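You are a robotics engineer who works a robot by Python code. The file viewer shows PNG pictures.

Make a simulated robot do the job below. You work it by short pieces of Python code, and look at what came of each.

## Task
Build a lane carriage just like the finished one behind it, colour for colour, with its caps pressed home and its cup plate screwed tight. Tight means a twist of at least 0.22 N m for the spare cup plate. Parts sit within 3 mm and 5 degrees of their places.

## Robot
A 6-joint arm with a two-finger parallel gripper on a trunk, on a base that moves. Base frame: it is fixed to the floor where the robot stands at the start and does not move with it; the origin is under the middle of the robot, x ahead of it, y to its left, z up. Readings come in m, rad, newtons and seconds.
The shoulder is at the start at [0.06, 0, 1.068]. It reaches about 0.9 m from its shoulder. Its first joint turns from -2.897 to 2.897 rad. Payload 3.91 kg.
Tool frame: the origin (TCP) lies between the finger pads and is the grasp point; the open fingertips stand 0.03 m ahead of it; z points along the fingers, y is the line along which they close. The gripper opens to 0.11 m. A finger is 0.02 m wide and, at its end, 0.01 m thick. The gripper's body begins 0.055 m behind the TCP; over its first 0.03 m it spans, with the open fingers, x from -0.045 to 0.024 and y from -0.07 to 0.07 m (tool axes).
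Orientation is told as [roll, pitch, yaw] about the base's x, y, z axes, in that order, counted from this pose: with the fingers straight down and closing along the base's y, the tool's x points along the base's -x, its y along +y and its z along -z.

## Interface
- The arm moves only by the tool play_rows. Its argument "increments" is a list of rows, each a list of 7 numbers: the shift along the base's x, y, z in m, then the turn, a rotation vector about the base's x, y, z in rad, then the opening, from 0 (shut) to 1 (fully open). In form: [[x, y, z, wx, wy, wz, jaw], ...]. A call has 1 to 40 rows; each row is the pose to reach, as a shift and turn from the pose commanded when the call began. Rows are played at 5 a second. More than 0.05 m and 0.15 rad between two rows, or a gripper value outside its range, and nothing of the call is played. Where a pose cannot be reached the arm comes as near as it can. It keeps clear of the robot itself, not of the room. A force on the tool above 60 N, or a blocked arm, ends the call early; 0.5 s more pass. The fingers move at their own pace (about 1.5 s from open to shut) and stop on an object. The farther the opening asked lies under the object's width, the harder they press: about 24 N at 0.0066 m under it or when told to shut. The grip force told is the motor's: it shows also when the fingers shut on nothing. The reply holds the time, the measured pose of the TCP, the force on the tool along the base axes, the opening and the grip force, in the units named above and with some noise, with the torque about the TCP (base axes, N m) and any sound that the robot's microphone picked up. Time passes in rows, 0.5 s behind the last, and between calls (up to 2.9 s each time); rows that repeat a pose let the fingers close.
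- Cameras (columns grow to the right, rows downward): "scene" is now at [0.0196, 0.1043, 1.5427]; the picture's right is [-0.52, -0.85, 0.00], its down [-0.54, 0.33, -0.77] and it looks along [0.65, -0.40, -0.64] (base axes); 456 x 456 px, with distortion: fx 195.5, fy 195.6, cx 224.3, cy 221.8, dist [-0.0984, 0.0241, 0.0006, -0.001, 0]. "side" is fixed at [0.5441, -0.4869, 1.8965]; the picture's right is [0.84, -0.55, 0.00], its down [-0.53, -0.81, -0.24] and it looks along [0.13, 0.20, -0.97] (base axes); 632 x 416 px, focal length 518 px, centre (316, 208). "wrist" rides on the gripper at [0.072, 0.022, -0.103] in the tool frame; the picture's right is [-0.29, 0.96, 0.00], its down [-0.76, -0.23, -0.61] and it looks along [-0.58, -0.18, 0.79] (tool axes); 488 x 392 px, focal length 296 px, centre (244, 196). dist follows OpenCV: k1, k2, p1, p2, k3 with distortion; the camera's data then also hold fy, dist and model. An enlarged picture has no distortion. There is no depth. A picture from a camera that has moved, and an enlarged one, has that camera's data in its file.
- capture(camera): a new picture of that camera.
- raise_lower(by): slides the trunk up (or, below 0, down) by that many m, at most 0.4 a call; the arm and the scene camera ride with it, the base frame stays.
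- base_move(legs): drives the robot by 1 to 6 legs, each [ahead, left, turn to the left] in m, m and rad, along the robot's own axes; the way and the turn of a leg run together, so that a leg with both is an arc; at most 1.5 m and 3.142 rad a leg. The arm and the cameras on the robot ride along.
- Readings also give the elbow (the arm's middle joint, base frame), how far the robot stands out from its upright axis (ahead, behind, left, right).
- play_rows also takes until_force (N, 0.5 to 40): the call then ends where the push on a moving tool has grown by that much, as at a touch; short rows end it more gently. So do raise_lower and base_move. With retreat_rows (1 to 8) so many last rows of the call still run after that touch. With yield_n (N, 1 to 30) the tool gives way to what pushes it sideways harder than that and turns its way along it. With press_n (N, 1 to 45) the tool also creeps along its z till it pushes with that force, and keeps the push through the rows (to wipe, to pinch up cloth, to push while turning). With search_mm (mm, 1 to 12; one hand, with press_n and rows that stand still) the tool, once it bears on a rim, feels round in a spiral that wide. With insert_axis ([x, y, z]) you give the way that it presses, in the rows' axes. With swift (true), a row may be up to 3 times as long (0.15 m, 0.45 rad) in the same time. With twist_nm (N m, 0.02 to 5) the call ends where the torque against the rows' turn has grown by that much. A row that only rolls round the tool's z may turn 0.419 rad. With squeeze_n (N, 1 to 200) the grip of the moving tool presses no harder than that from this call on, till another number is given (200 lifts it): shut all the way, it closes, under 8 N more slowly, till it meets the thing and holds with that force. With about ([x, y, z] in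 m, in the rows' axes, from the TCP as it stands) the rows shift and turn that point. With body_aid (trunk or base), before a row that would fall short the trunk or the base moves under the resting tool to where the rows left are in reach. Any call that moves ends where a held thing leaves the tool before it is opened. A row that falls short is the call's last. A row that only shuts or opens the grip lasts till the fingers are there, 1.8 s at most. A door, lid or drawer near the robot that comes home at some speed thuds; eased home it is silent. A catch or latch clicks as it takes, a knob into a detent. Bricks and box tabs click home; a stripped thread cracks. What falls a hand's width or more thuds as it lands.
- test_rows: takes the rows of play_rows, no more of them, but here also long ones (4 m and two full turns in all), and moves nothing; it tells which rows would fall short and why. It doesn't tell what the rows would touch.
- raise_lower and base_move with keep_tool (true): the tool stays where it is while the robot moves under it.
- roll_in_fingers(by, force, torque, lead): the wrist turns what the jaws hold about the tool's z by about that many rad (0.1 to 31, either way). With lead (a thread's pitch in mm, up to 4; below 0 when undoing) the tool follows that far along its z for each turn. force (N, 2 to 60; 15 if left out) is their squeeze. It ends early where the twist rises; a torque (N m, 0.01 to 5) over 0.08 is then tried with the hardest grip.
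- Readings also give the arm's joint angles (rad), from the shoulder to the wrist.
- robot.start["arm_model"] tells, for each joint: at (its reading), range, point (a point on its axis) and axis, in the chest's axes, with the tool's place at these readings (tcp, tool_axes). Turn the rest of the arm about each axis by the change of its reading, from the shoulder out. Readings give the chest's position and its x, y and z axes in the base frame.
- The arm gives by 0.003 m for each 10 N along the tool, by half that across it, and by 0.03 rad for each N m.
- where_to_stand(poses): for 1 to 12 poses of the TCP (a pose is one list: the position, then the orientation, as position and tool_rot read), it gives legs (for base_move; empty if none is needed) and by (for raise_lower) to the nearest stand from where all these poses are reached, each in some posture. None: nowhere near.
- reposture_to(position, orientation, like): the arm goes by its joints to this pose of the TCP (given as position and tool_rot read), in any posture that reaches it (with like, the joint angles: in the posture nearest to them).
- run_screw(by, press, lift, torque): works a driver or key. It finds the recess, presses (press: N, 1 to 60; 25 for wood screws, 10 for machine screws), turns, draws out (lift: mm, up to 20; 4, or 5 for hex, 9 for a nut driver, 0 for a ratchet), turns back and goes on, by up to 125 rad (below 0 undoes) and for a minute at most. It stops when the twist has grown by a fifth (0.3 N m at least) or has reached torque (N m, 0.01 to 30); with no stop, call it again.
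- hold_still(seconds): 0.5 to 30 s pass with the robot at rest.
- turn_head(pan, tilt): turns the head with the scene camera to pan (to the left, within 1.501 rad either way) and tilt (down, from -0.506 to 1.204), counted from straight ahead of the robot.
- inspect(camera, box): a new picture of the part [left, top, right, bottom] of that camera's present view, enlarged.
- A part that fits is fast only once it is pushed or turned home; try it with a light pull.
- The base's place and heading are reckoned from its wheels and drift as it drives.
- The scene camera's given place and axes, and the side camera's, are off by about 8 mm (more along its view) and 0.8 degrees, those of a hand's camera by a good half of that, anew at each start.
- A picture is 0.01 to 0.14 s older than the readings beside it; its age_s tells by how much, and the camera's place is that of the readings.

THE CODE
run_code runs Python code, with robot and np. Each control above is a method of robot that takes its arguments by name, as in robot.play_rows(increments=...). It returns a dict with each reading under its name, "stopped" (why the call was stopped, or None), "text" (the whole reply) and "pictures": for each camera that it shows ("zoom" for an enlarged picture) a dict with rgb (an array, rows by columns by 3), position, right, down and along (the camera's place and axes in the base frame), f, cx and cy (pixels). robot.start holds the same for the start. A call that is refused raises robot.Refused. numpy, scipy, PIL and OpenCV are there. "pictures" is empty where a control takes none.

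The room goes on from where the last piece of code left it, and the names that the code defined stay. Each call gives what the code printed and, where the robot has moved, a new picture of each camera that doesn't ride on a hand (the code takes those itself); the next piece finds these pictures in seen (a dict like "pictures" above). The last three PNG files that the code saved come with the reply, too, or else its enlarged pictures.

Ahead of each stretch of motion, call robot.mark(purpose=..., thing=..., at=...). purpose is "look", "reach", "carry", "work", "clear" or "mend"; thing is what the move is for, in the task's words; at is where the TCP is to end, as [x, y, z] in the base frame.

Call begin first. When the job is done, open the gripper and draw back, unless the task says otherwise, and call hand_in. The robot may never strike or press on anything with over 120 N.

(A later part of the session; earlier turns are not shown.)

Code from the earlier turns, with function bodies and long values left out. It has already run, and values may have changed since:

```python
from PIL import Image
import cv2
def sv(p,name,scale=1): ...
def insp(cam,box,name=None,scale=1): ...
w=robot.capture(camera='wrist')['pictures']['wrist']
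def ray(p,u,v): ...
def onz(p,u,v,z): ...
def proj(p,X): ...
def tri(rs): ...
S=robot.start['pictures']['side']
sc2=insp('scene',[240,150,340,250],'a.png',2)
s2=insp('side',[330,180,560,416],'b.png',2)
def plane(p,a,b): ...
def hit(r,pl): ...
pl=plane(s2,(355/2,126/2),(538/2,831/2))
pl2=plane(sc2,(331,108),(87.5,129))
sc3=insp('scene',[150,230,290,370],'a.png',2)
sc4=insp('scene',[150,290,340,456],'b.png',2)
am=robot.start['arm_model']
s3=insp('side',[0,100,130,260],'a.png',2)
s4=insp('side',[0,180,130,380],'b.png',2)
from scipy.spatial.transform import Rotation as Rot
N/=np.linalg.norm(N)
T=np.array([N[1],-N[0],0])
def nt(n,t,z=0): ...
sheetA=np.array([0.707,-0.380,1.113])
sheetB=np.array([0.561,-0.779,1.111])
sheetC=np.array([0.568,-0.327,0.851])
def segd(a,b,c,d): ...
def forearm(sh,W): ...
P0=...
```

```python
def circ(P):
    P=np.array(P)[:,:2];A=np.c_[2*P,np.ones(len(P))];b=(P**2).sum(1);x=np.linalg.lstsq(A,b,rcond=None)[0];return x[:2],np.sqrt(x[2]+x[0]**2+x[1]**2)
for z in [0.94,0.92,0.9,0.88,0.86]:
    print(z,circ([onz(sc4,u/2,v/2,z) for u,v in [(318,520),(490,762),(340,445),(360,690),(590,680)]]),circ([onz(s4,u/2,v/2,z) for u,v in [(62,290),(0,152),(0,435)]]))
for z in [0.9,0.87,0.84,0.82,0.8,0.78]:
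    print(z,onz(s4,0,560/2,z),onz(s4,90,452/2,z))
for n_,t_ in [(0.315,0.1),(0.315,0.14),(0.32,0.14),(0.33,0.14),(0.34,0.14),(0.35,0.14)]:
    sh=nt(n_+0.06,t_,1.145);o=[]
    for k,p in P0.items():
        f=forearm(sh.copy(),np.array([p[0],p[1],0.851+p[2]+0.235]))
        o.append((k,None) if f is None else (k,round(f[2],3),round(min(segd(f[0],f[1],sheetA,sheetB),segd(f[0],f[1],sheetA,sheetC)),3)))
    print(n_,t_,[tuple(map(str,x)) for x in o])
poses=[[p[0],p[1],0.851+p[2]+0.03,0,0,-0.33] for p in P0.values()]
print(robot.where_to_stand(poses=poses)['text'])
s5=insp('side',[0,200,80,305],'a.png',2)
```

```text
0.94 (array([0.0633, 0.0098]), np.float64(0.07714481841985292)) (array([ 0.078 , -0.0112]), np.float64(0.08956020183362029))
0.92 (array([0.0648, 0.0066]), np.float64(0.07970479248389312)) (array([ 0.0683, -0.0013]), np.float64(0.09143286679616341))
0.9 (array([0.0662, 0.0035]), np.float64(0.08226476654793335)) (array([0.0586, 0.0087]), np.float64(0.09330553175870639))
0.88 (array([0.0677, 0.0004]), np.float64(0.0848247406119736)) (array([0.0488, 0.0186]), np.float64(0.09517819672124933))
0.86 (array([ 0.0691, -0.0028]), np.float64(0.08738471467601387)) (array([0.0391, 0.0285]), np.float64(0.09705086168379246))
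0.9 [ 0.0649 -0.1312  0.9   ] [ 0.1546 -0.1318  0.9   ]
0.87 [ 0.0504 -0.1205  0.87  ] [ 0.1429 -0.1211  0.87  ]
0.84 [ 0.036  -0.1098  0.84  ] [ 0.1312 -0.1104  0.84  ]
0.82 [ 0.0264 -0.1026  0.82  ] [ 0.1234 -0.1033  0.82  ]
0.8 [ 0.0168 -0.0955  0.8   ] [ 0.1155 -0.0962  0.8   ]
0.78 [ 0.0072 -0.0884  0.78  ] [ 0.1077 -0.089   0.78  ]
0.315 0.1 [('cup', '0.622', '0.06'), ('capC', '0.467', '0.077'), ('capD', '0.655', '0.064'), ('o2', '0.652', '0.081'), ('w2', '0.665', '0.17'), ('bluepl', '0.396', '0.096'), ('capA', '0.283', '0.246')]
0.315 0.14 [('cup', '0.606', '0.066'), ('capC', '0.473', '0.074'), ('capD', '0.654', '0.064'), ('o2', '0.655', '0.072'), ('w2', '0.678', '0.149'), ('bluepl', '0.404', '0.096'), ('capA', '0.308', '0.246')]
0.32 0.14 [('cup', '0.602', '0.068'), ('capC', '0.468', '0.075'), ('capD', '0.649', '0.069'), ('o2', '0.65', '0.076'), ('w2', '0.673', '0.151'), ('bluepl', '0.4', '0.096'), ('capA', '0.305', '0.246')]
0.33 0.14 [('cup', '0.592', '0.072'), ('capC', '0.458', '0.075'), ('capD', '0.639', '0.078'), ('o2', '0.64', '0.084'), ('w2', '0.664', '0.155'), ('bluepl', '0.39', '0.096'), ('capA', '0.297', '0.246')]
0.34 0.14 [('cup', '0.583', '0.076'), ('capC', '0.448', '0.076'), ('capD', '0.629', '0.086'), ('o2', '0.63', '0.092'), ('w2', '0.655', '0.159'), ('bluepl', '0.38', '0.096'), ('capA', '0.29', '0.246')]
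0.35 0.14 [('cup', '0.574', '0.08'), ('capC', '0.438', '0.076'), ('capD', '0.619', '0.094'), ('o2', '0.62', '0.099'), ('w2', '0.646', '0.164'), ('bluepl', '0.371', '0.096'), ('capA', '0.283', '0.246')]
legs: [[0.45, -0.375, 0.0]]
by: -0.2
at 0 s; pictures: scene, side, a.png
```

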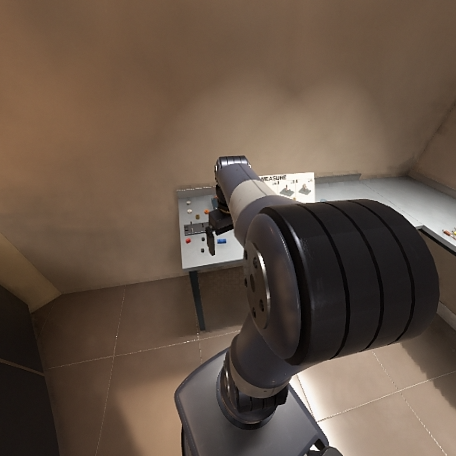

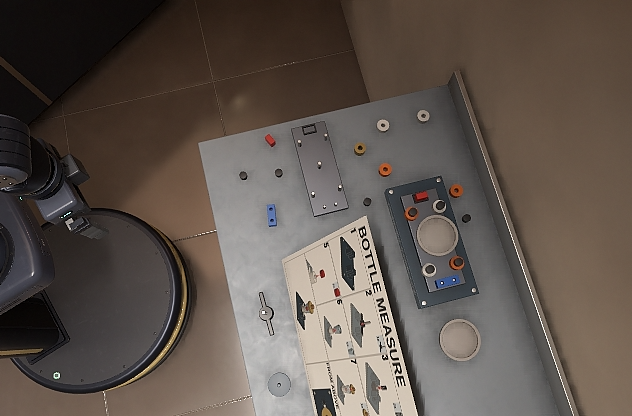

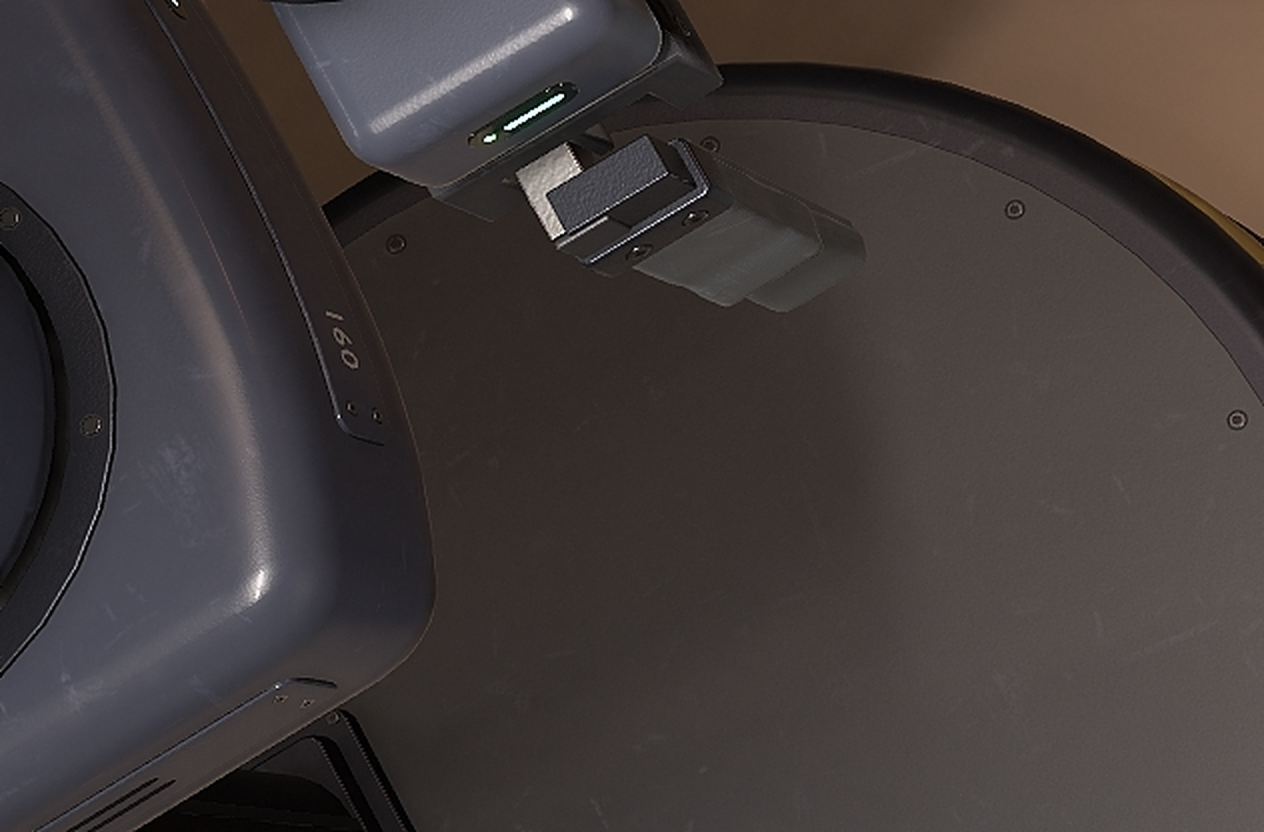

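```python
A0=insp('scene',[170,188,246,264],'a.png',2.6)
SIDE={}
for k,b in {'near':[225,122,330,191],'blue':[250,170,355,239],'plate_top':[280,112,385,181],'plate_bot':[290,155,395,224],'rollers':[340,100,445,169],'o':[370,155,475,224],'fin1':[385,170,490,239],'fin2':[390,235,495,304],'cup':[410,305,515,374],'sheet':[275,205,380,274]}.items():
    SIDE[k]=insp('side',b)
W0=insp('wrist',[200,170,330,270],'b.png',2)
W0state=robot.start
sv(SIDE['near'],'c.png',2)
```

```text
at 0 s; pictures: a.png, b.png, c.png
```

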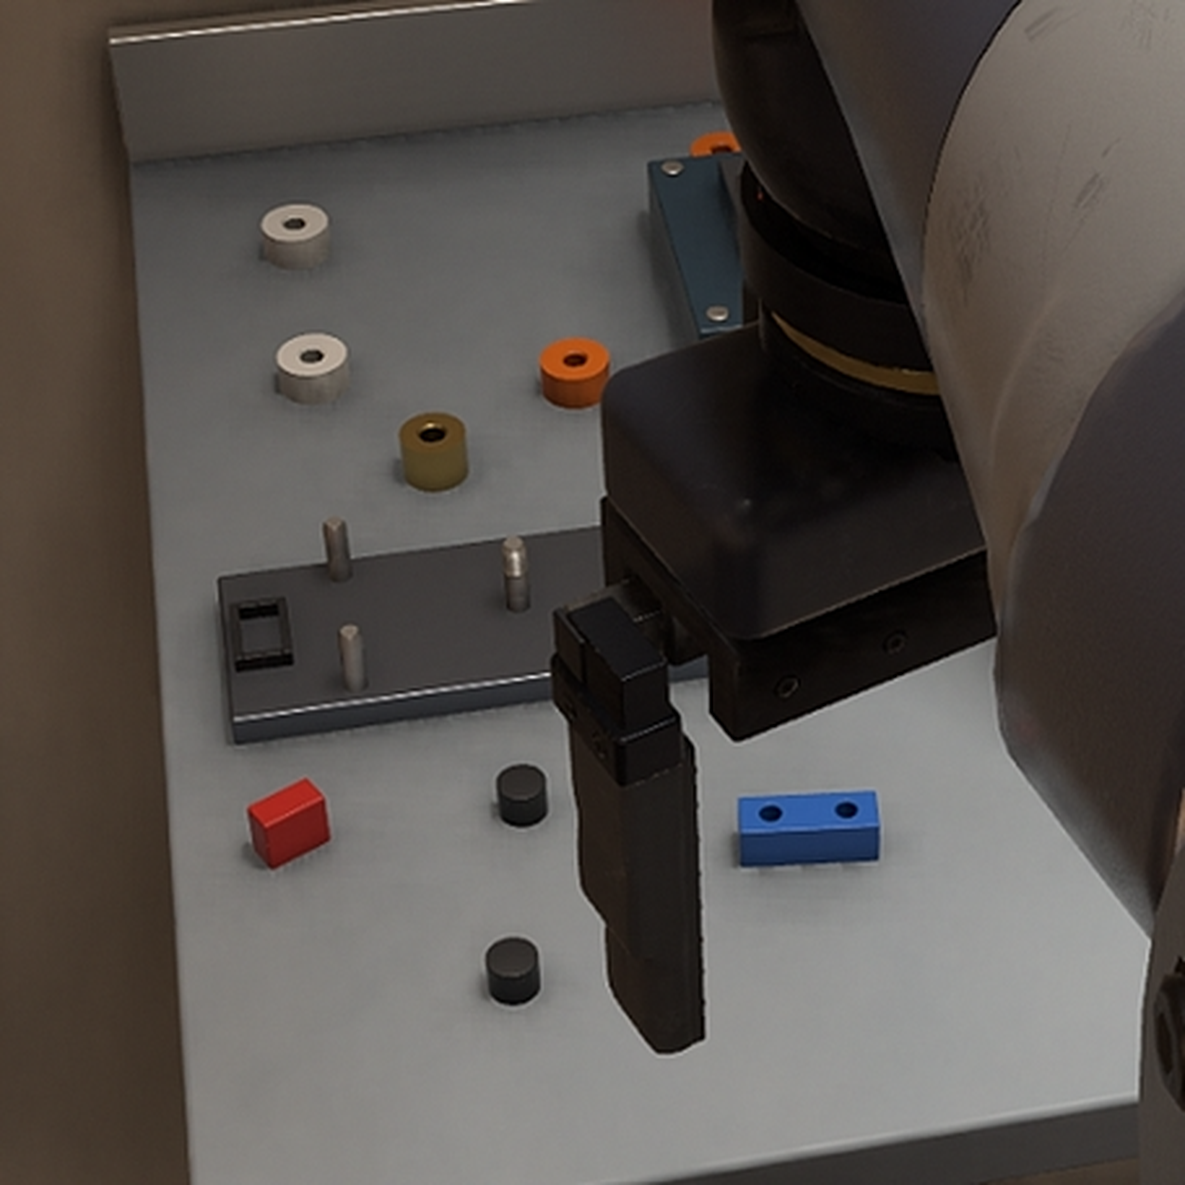

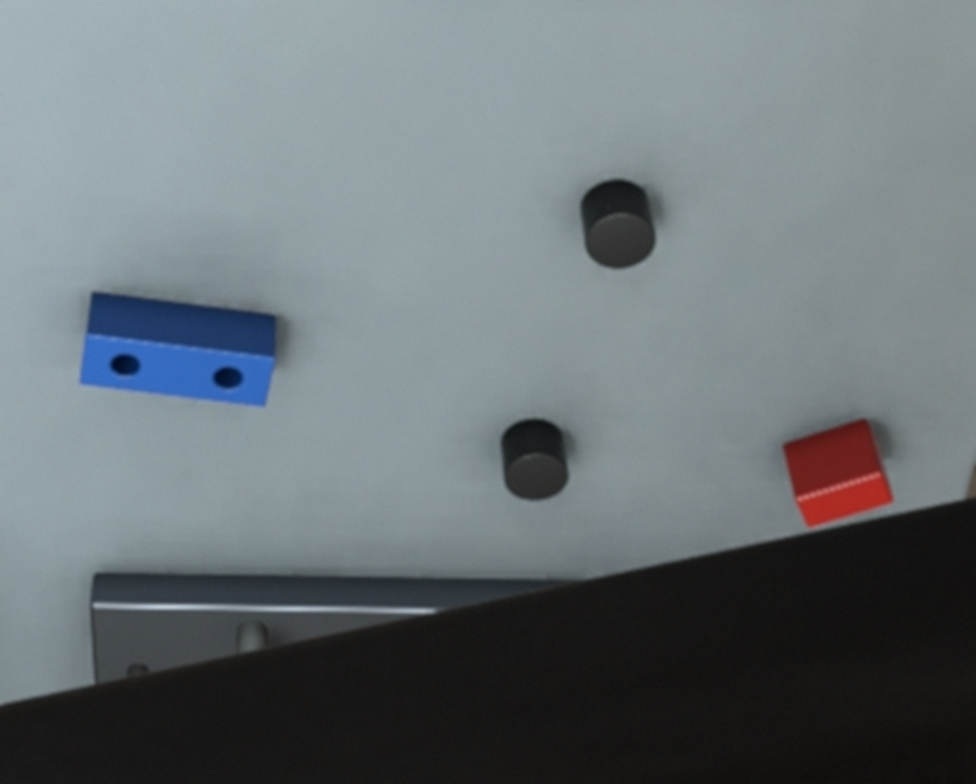

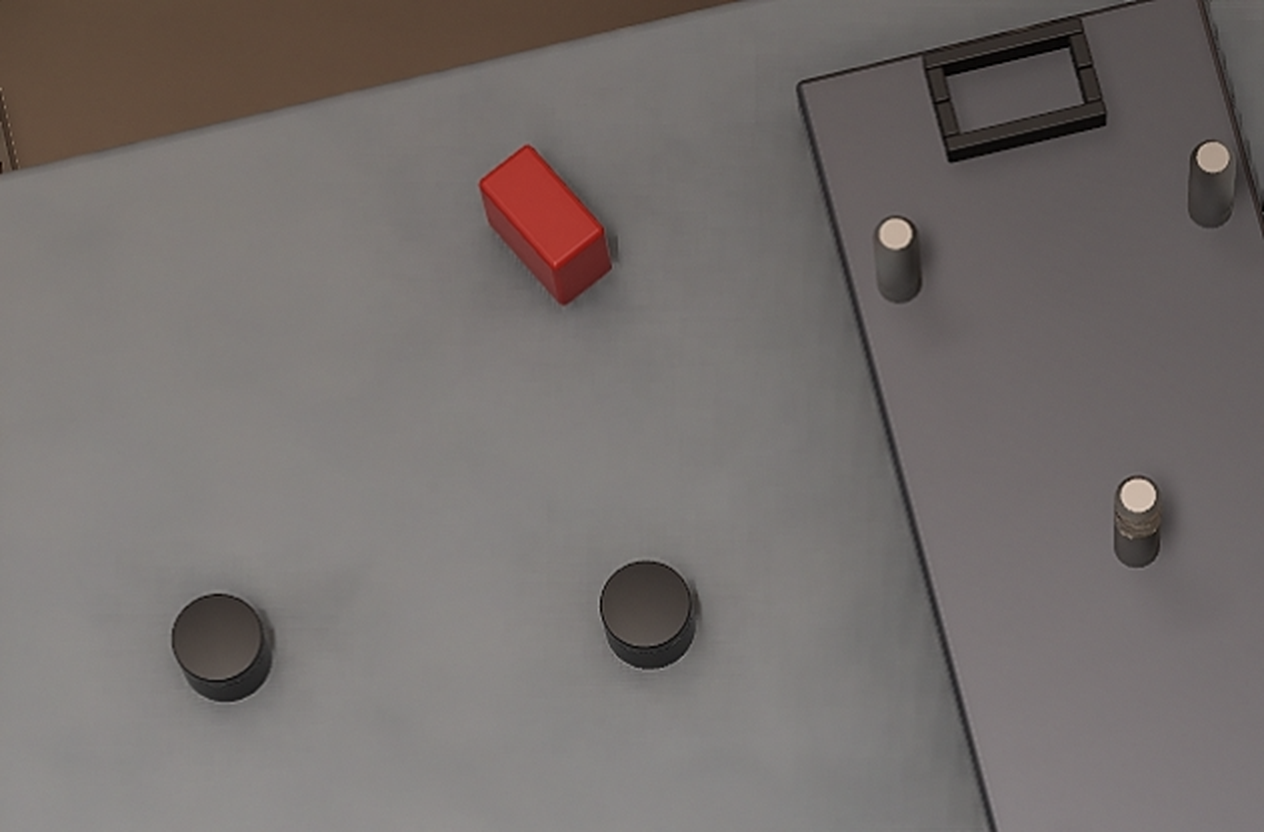

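```python
goal=nt(0.33,0.13);th=np.arctan2(N[1],N[0])
d=goal[:2]-np.array(robot.start['robot x, y, heading'][:2])
V=np.array([[np.sin(th)/th,-(1-np.cos(th))/th],[(1-np.cos(th))/th,np.sin(th)/th]])
al=np.linalg.solve(V,d);print(goal,th,al)
end=nt(0.33+0.35,0.13+0.122,1.228)
robot.mark(purpose='reach',thing='parts of the lane carriage',at=end.tolist())
r=robot.raise_lower(by=0.08);print(r['text'])
r=robot.base_move(legs=[[float(al[0]),float(al[1]),float(th)]]);print(r['text'])
```

```text
[ 0.2701 -0.2299  0.    ] -0.3299730129843105 [ 0.3061 -0.18  ]
time_s: 1.5
position: [0.3496, -0.1227, 1.2275]
tool_rot: [-0.001, 0.001, -0.001]
wrist_force: [0.0, 0.4, -0.2]
moment: [0.03, -0.02, 0.03]
width: 0.1101
gripper_force: 0.1
joint angles: [0.4, 0.047, 0.0, 1.677, 0.0, 1.417, -0.4]
elbow: [0.0496, 0.0045, 1.5113]
trunk travel left (down, up): [-0.588, 0.002]
robot x, y, heading: [-0.0011, -0.0031, 0.001]
stands out: [0.4, 0.296, 0.296, 0.296]
chest position: [0.0006, 0.0006, 1.1494]
chest axes: [[1.0, 0.0, -0.0002], [0.0, 1.0, -0.0003], [0.0002, 0.0003, 1.0]]
head pan, tilt: [-0.552, 0.693]
time_s: 3.7
position: [0.5655, -0.4642, 1.2266]
tool_rot: [0.003, 0.001, -0.334]
wrist_force: [-0.2, -0.7, -0.3]
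moment: [0.03, 0.05, -0.01]
width: 0.1101
gripper_force: 0.1
joint angles: [0.401, 0.045, 0.0, 1.677, 0.0, 1.419, -0.401]
elbow: [0.3213, -0.2438, 1.5141]
trunk travel left (down, up): [-0.588, 0.002]
robot x, y, heading: [0.277, -0.2296, -0.335]
stands out: [0.402, 0.296, 0.296, 0.296]
chest position: [0.2768, -0.2344, 1.1476]
chest axes: [[0.9442, -0.3295, -0.0014], [0.3295, 0.9442, 0.0007], [0.0011, -0.0011, 1.0]]
head pan, tilt: [-0.552, 0.693]
at 4 s; pictures: scene, side
```

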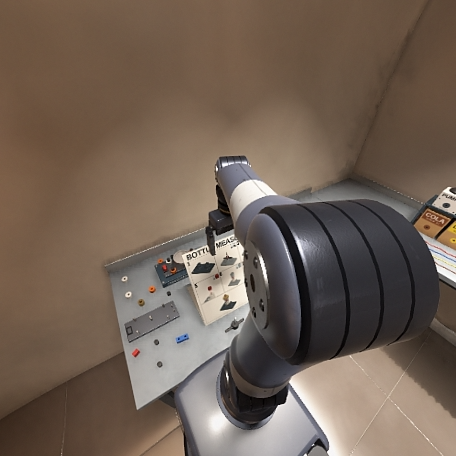

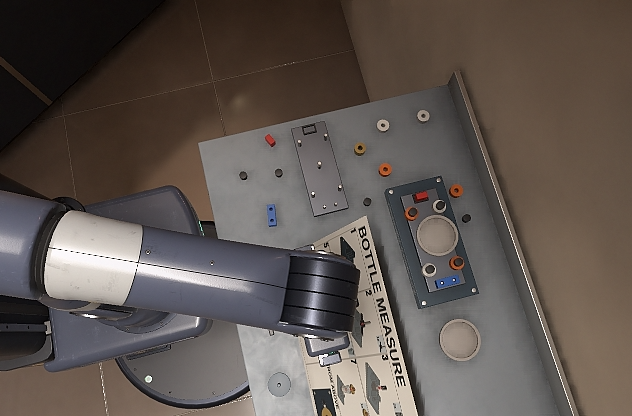

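```python
st=r
B1=insp('scene',[112,292,196,376],'a.png',2.6)
B2=insp('scene',[112,240,196,324],'b.png',2.6)
w1=robot.capture(camera='wrist');print(w1['text']);sv(w1['pictures']['wrist'],'c.png',2)
print({a:b for a,b in seen['side'].items() if a!='rgb'})
```

```text
taken
{'position': array([ 0.5441, -0.4869,  1.8965]), 'right': array([ 0.8375, -0.5464,  0.    ]), 'down': array([-0.5309, -0.8137, -0.2369]), 'along': array([ 0.1294,  0.1984, -0.9715]), 'f': 518.1, 'cx': 316.0, 'cy': 208.0, 'age_s': 0.051}
at 4 s; pictures: a.png, b.png, c.png
```

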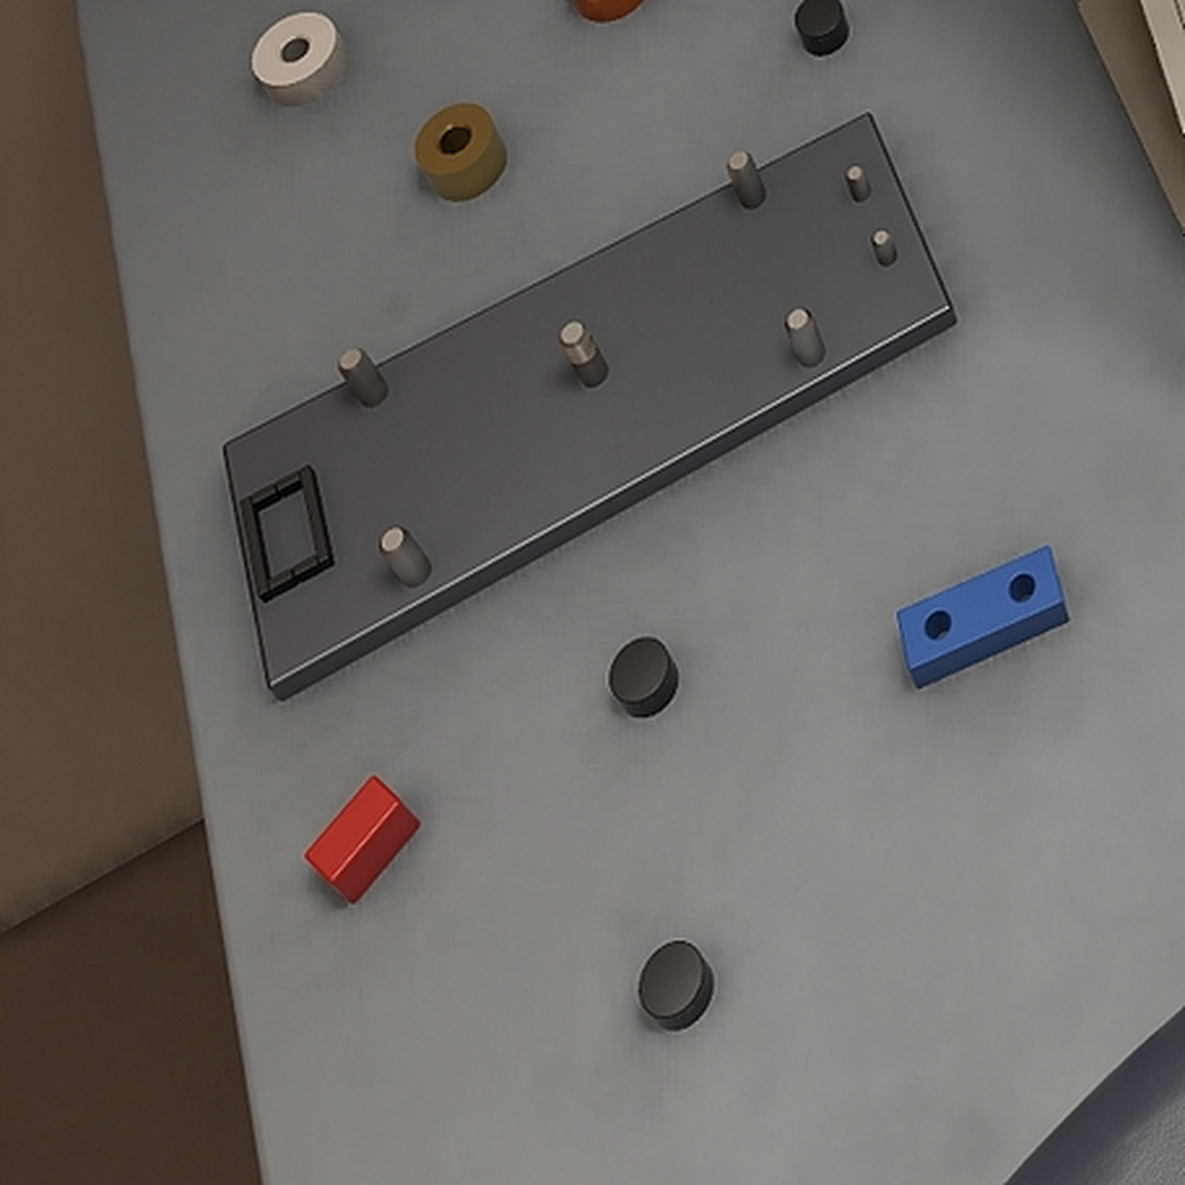

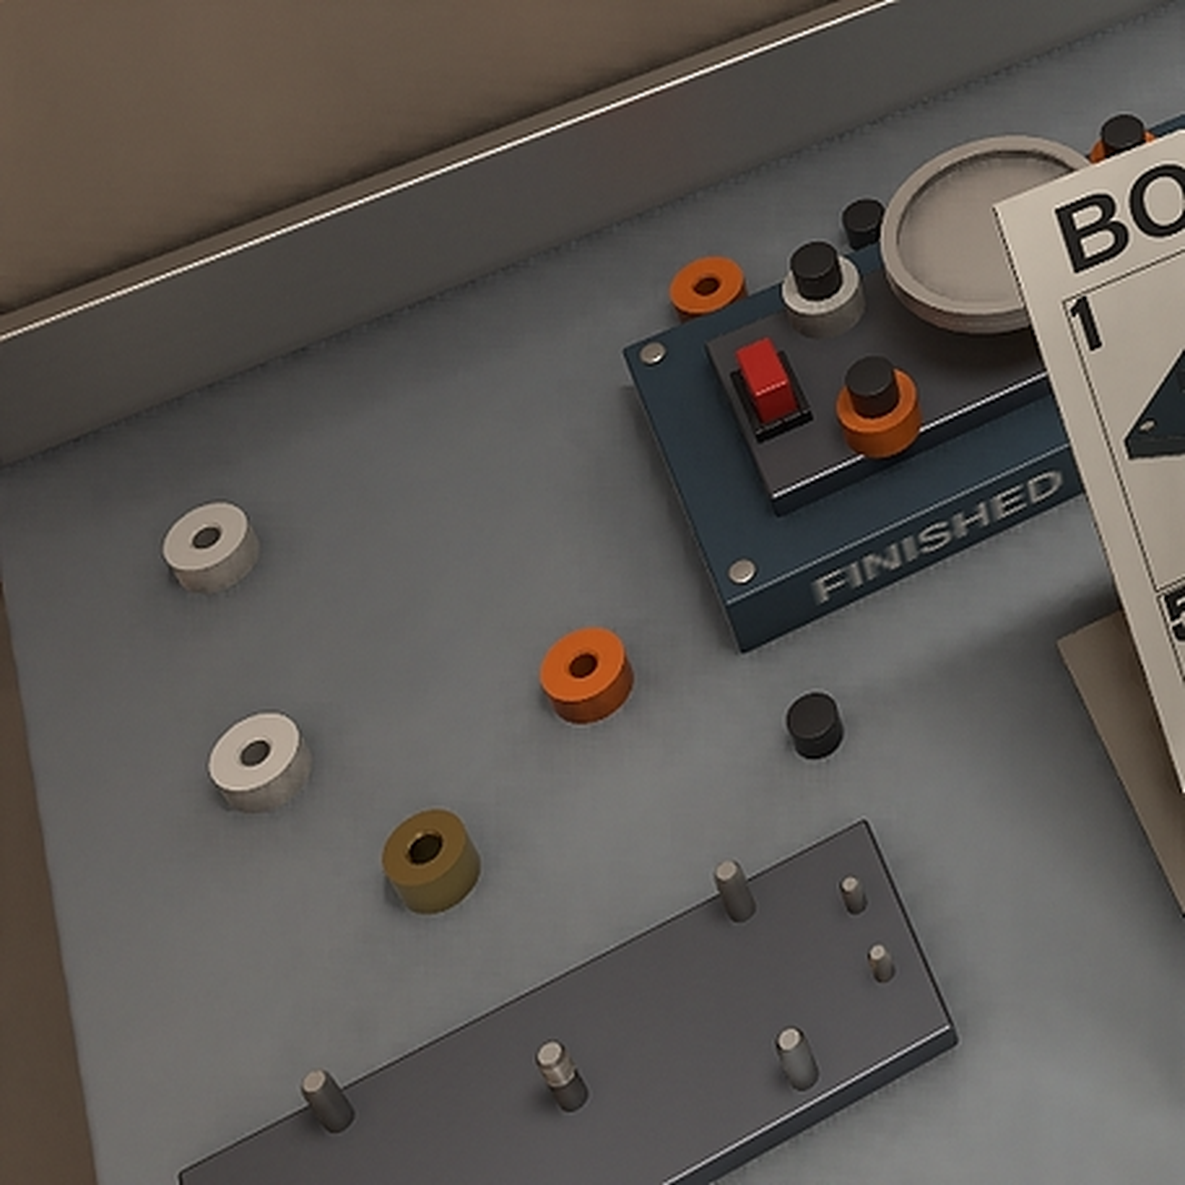

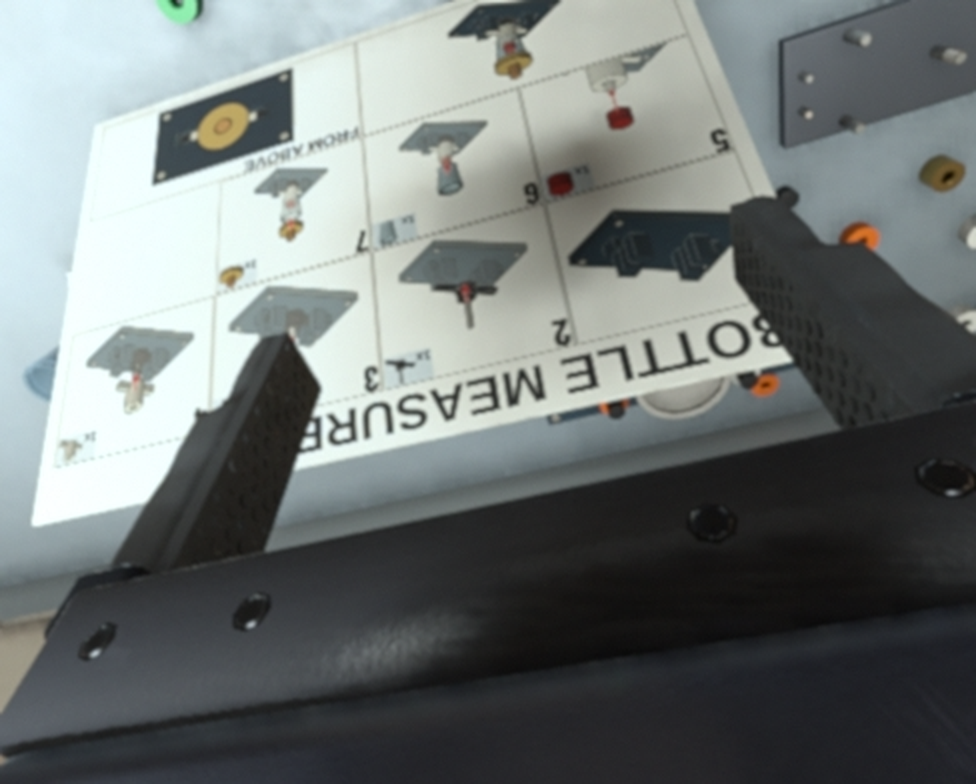

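```python
W1=insp('wrist',[375,0,487,130],'a.png',2);W1state=st
F1=insp('wrist',[90,155,190,235],'b.png',2)
F2=insp('wrist',[350,90,450,170],'c.png',2)
def bright(p,name,g=0.5,scale=2):
    a=(255*(np.asarray(p['rgb'])/255.)**g).astype('uint8');sv({'rgb':a},name,scale)
bright(F1,'b.png');bright(F2,'c.png')
rr=robot.inspect(camera='wrist',box=[375,0,487,130]);print(rr.keys())
for p in [W1,F1,F2,rr['pictures']['zoom']]: print({a:b for a,b in p.items() if a!='rgb'})
```

```text
dict_keys(['stopped', 'text', '3.02 times; it has an f, cx and cy of its own', 'pictures'])
{'position': array([ 0.5035, -0.418 ,  1.3293]), 'right': array([0.5898, 0.8075, 0.0023]), 'down': array([ 0.6412, -0.47  ,  0.6065]), 'along': array([ 0.4909, -0.3562, -0.7951]), 'f': 893.4, 'cx': -247.8, 'cy': 591.0, 'age_s': 0.029}
{'position': array([ 0.5035, -0.418 ,  1.3293]), 'right': array([0.5898, 0.8075, 0.0023]), 'down': array([ 0.6412, -0.47  ,  0.6065]), 'along': array([ 0.4909, -0.3562, -0.7951]), 'f': 1445.9, 'cx': 751.5, 'cy': 200.9, 'age_s': 0.029}
{'position': array([ 0.5035, -0.418 ,  1.3293]), 'right': array([0.5898, 0.8075, 0.0023]), 'down': array([ 0.6412, -0.47  ,  0.6065]), 'along': array([ 0.4909, -0.3562, -0.7951]), 'f': 1445.9, 'cx': -517.3, 'cy': 518.1, 'age_s': 0.029}
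{'position': array([ 0.5035, -0.418 ,  1.3293]), 'right': array([0.5898, 0.8075, 0.0023]), 'down': array([ 0.6412, -0.47  ,  0.6065]), 'along': array([ 0.4909, -0.3562, -0.7951]), 'f': 893.4, 'cx': -247.8, 'cy': 591.0, 'age_s': 0.029}
at 4 s; pictures: a.png, b.png, c.png
```

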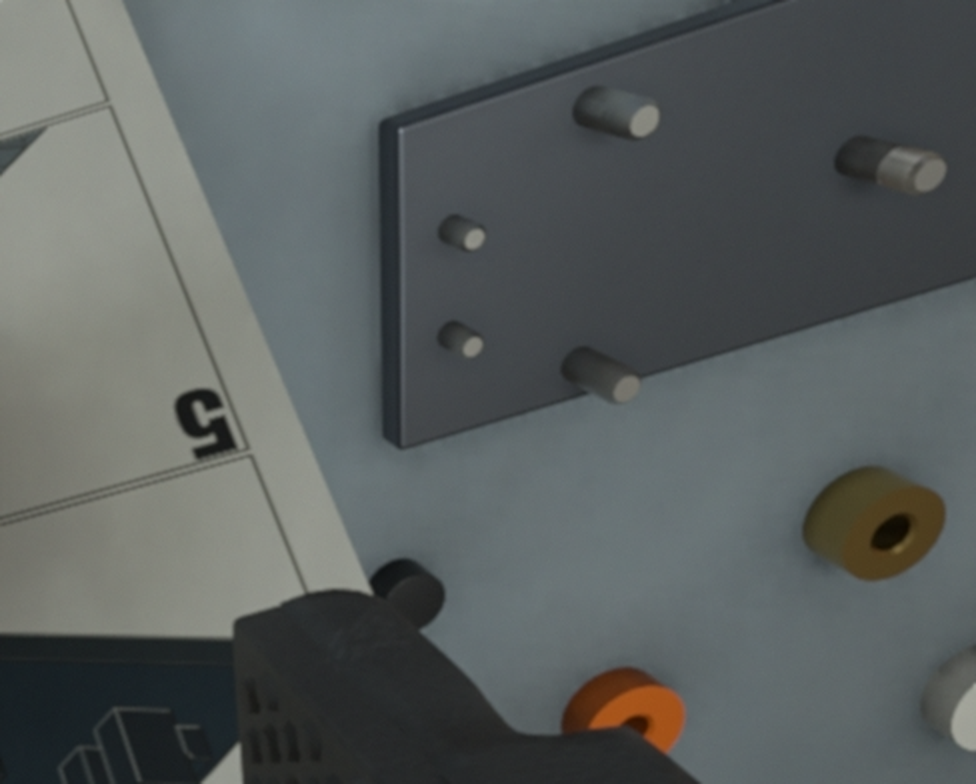

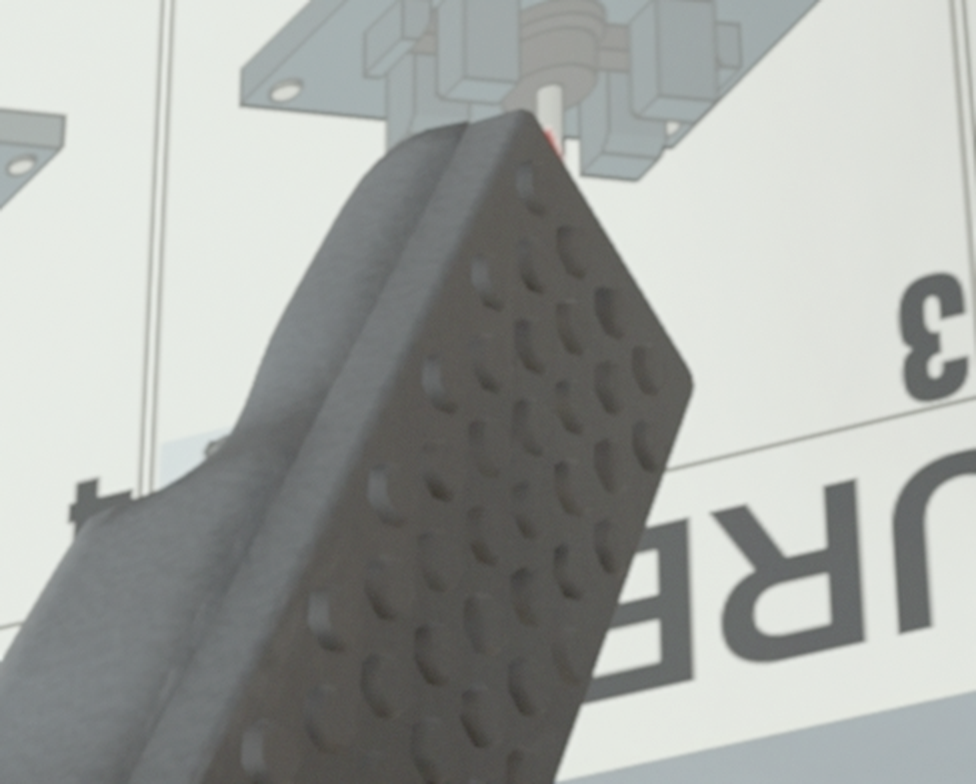

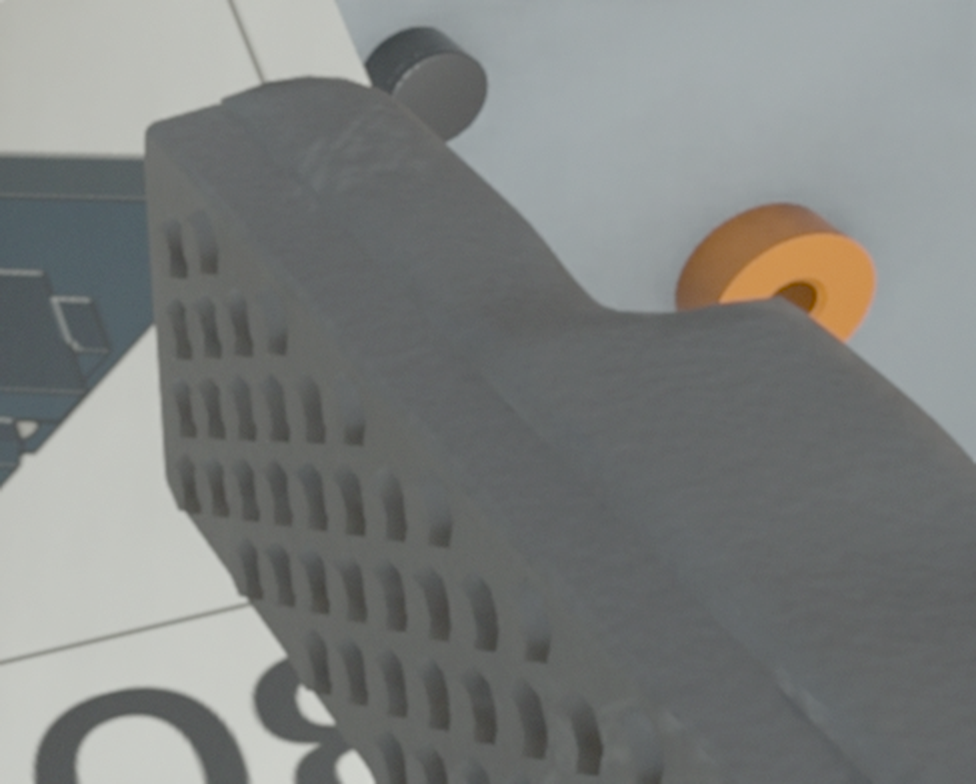

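```python
def NT(X): return np.array([X@N,X@T,X[2]])
print('wall',NT(onz(sc3,0,160,0)),NT(onz(sc3,300,107.5,0)))
for z in [1.2,1.22,1.24,1.26]:
    print(z,[onz(s3,u/2,v/2,z)-[0.3495,-0.1228,1.1478] for u,v in [(465,405),(410,370),(360,282),(470,575),(245,615),(405,520)]])
D0=np.diag([-1.,1,-1])
def Rtool(rpy): return Rot.from_euler('xyz',rpy).as_matrix()@D0
def Rcam(p):
    M=np.array([p['right'],p['down'],p['along']]).T;U,_,Vt=np.linalg.svd(M);return U@Vt
for s_,p in [(W0state,W0),(W1state,W1)]:
    R=Rtool(s_['tool_rot']);print(R.T@(p['position']-np.array(s_['position'])),'\n',(R.T@Rcam(p)).T)
R=Rtool(st['tool_rot'])
for p,y in [(F1,-.055),(F2,.055)]:
    print([2*proj(p,np.array(st['position'])+R@np.array([x,y,.03])) for x in (.01,-.01)])
from scipy.ndimage import map_coordinates,gaussian_filter
from scipy.optimize import least_squares
def projN(p,X):
    c=(np.asarray(X)-p['position'])@Rcam(p)
    return np.stack([p['cx']+p['f']*c[...,0]/c[...,2],p['cy']+p['f']*c[...,1]/c[...,2]],-1)
def ray(p,u,v):
    d=Rcam(p)@np.array([(u-p['cx'])/p['f'],(v-p['cy'])/p['f'],1]);return np.array(p['position'],float),d/np.linalg.norm(d)
def fitc(p,uv,z,rad,tol,sig=0.8,fixr=False,arc=None):
    # continuous pixel coords: pixel i covers [i,i+1]
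    im=np.stack([gaussian_filter(np.asarray(p['rgb'])[...,k].astype(float)**0.7,sig) for k in range(3)])
    C=onz(p,uv[0],uv[1],z);a=np.linspace(0,2*np.pi,90,endpoint=False) if arc is None else np.linspace(arc[0],arc[1],90)
    e=np.c_[np.cos(a),np.sin(a),0*a];r0=rad
    for it in range(4):
        tl=tol*[1,.7,.5,.4][it];rs=np.linspace(rad-tl,rad+tl,41)
        X=C+e[:,None]*rs[None,:,None];U=projN(p,X)-0.5
        v=np.stack([map_coordinates(im[k],[U[...,1],U[...,0]],order=3,mode='nearest') for k in range(3)],-1)
        g=np.linalg.norm(np.gradient(v,axis=1),axis=-1);j=g.argmax(1);ok=(j>0)&(j<40)
        P=X[np.arange(90),j][ok]
        f=lambda x:np.linalg.norm(P[:,:2]-x[:2],axis=1)-(r0 if fixr else x[2])
        s=least_squares(lambda x:f(x)*1e3,[C[0],C[1],rad],loss='cauchy',f_scale=0.12)
        C=np.array([s.x[0],s.x[1],z]);rad=r0 if fixr else s.x[2]
    return projN(p,C),rad,np.median(abs(f(s.x))),C
def overlay(p,circs,name,scale=2,pts=[]):
    im=np.array(Image.fromarray(np.asarray(p['rgb']).astype('uint8')).resize((int(p['rgb'].shape[1]*scale),int(p['rgb'].shape[0]*scale)),Image.LANCZOS))
    a=np.linspace(0,2*np.pi,24,endpoint=False)
    for C,rad in circs:
        for q in list(projN(p,C+rad*np.c_[np.cos(a),np.sin(a),0*a]))+[projN(p,C)]:
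            cv2.circle(im,tuple(np.round((q*scale-.5)*16).astype(int).tolist()),12,(0,255,0),-1,cv2.LINE_AA,4)
    for X in pts:
        cv2.circle(im,tuple(np.round((projN(p,X)*scale-.5)*16).astype(int).tolist()),28,(255,255,0),-1,cv2.LINE_AA,4)
    Image.fromarray(im).save(name)
ZT=0.85
KIND={'w1':(.014,.013),'w2':(.014,.013),'o1':(.014,.013),'o2':(.014,.013),'brass':(.022,.012),'capA':(.014,.008),'capB':(.014,.008),'capC':(.014,.008),'capD':(.014,.008),
'aNL':(.036,.0028),'aFL':(.036,.0028),'aNR':(.036,.0028),'aFR':(.036,.0028),'stud':(.042,.003),'pN':(.024,.002),'pF':(.024,.002),'bL':(.016,.004),'bR':(.016,.004)}
OBS=[]
def addobs(cam,p,picks,scale,name=None,zt=None):
    cs=[]
    for k,uv in picks.items():
        h,rad=KIND[k];u,r_,e,C=fitc(p,np.array(uv)/scale,(ZT if zt is None else zt)+h,rad,min(.0014,rad*.35))
        print(k,np.round(u*scale,1),'r %.2f e %.3f'%(r_*1e3,e*1e3));cs.append((C,r_));OBS.append((cam,p,k,u))
    if name: overlay(p,cs,name,scale)
addobs('sc1',B1,{'w1':(294,50),'brass':(454,138),'aFL':(351,360),'aNL':(392,539),'stud':(572,332),'aFR':(738,161),'aNR':(797,318),'pF':(855,174),'pN':(881,238),'capB':(639,670),'capA':(672,978),'bL':(937,624),'bR':(1021,587)},1185/456,'a.png')
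addobs('sc1',B2,{'w1':(255,752),'w2':(206,537),'o1':(583,664),'o2':(707,285),'capC':(812,716),'capD':(862,216)},1185/456,'b.png')
addobs('sc0',A0,{'w2':(294,223),'w1':(311,355),'o1':(575,358),'brass':(432,433),'aFL':(334,523),'aNL':(348,631),'stud':(513,542),'capB':(521,781),'capA':(512,957),'bL':(770,813),'bR':(846,809)},1185/456,'c.png')
```

```text
wall [ 1.12   -0.5783  0.    ] [1.1084 0.3412 0.    ]
1.2 [array([ 0.0448, -0.0116,  0.0522]), array([0.0369, 0.0053, 0.0522]), array([0.0369, 0.0354, 0.0522]), array([ 0.0242, -0.0546,  0.0522]), array([-0.0307, -0.0317,  0.0522]), array([ 0.0166, -0.0316,  0.0522])]
1.22 [array([ 0.0491, -0.0218,  0.0722]), array([ 0.0414, -0.0053,  0.0722]), array([0.0414, 0.0239, 0.0722]), array([ 0.0291, -0.0634,  0.0722]), array([-0.0242, -0.0413,  0.0722]), array([ 0.0217, -0.0411,  0.0722])]
1.24 [array([ 0.0534, -0.0319,  0.0922]), array([ 0.0459, -0.0159,  0.0922]), array([0.046 , 0.0124, 0.0922]), array([ 0.034 , -0.0723,  0.0922]), array([-0.0177, -0.0508,  0.0922]), array([ 0.0269, -0.0507,  0.0922])]
1.26 [array([ 0.0577, -0.042 ,  0.1122]), array([ 0.0505, -0.0265,  0.1122]), array([0.0505, 0.001 , 0.1122]), array([ 0.0389, -0.0812,  0.1122]), array([-0.0113, -0.0604,  0.1122]), array([ 0.032 , -0.0602,  0.1122])]
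[ 0.0732  0.0221 -0.1019] 
 [[-0.2892  0.9573 -0.001 ]
 [-0.7593 -0.23   -0.6087]
 [-0.5829 -0.1753  0.7934]]
[ 0.0738  0.0236 -0.1026] 
 [[-0.2925  0.9563  0.0003]
 [-0.7593 -0.232  -0.608 ]
 [-0.5813 -0.178   0.794 ]]
[array([457.9408, 145.0397]), array([630.9711, 424.2773])]
[array([ -4.8701, 202.8252]), array([ 28.4267, 564.0998])]
w1 [294.1  48.5] r 13.09 e 0.042
brass [453.9 138.6] r 11.94 e 0.052
aFL [350.6 359.3] r 2.74 e 0.041
aNL [392.5 539.7] r 2.82 e 0.039
stud [572.1 332.8] r 2.99 e 0.041
aFR [738.7 160.7] r 2.71 e 0.057
aNR [797.7 319.1] r 2.78 e 0.037
pF [854.9 173.1] r 2.03 e 0.055
pN [881.  237.6] r 1.98 e 0.028
capB [638.8 669.3] r 7.90 e 0.080
capA [670.9 978.3] r 7.87 e 0.060
bL [938.  625.2] r 3.58 e 0.026
bR [1022.1  587.9] r 3.55 e 0.028
w1 [254.2 751.6] r 13.08 e 0.054
w2 [205.3 536.3] r 13.09 e 0.051
o1 [582.6 664.2] r 13.00 e 0.029
o2 [706.5 284.9] r 12.98 e 0.059
capC [811.6 715.6] r 7.94 e 0.058
capD [863.3 215.4] r 7.98 e 0.082
w2 [294.7 222.6] r 13.11 e 0.105
w1 [311.7 354.7] r 13.12 e 0.110
o1 [574.4 359.1] r 12.92 e 0.083
brass [432.2 432.9] r 11.87 e 0.055
aFL [333.9 522.5] r 3.05 e 0.056
aNL [349.2 631. ] r 2.76 e 0.054
stud [513.4 543.2] r 2.97 e 0.071
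capB [520.9 782.1] r 7.99 e 0.082
capA [511.9 957.1] r 7.91 e 0.030
bL [770.6 813.6] r 3.42 e 0.031
bR [846.5 810.2] r 3.34 e 0.028
at 4 s; pictures: a.png, b.png, c.png
```

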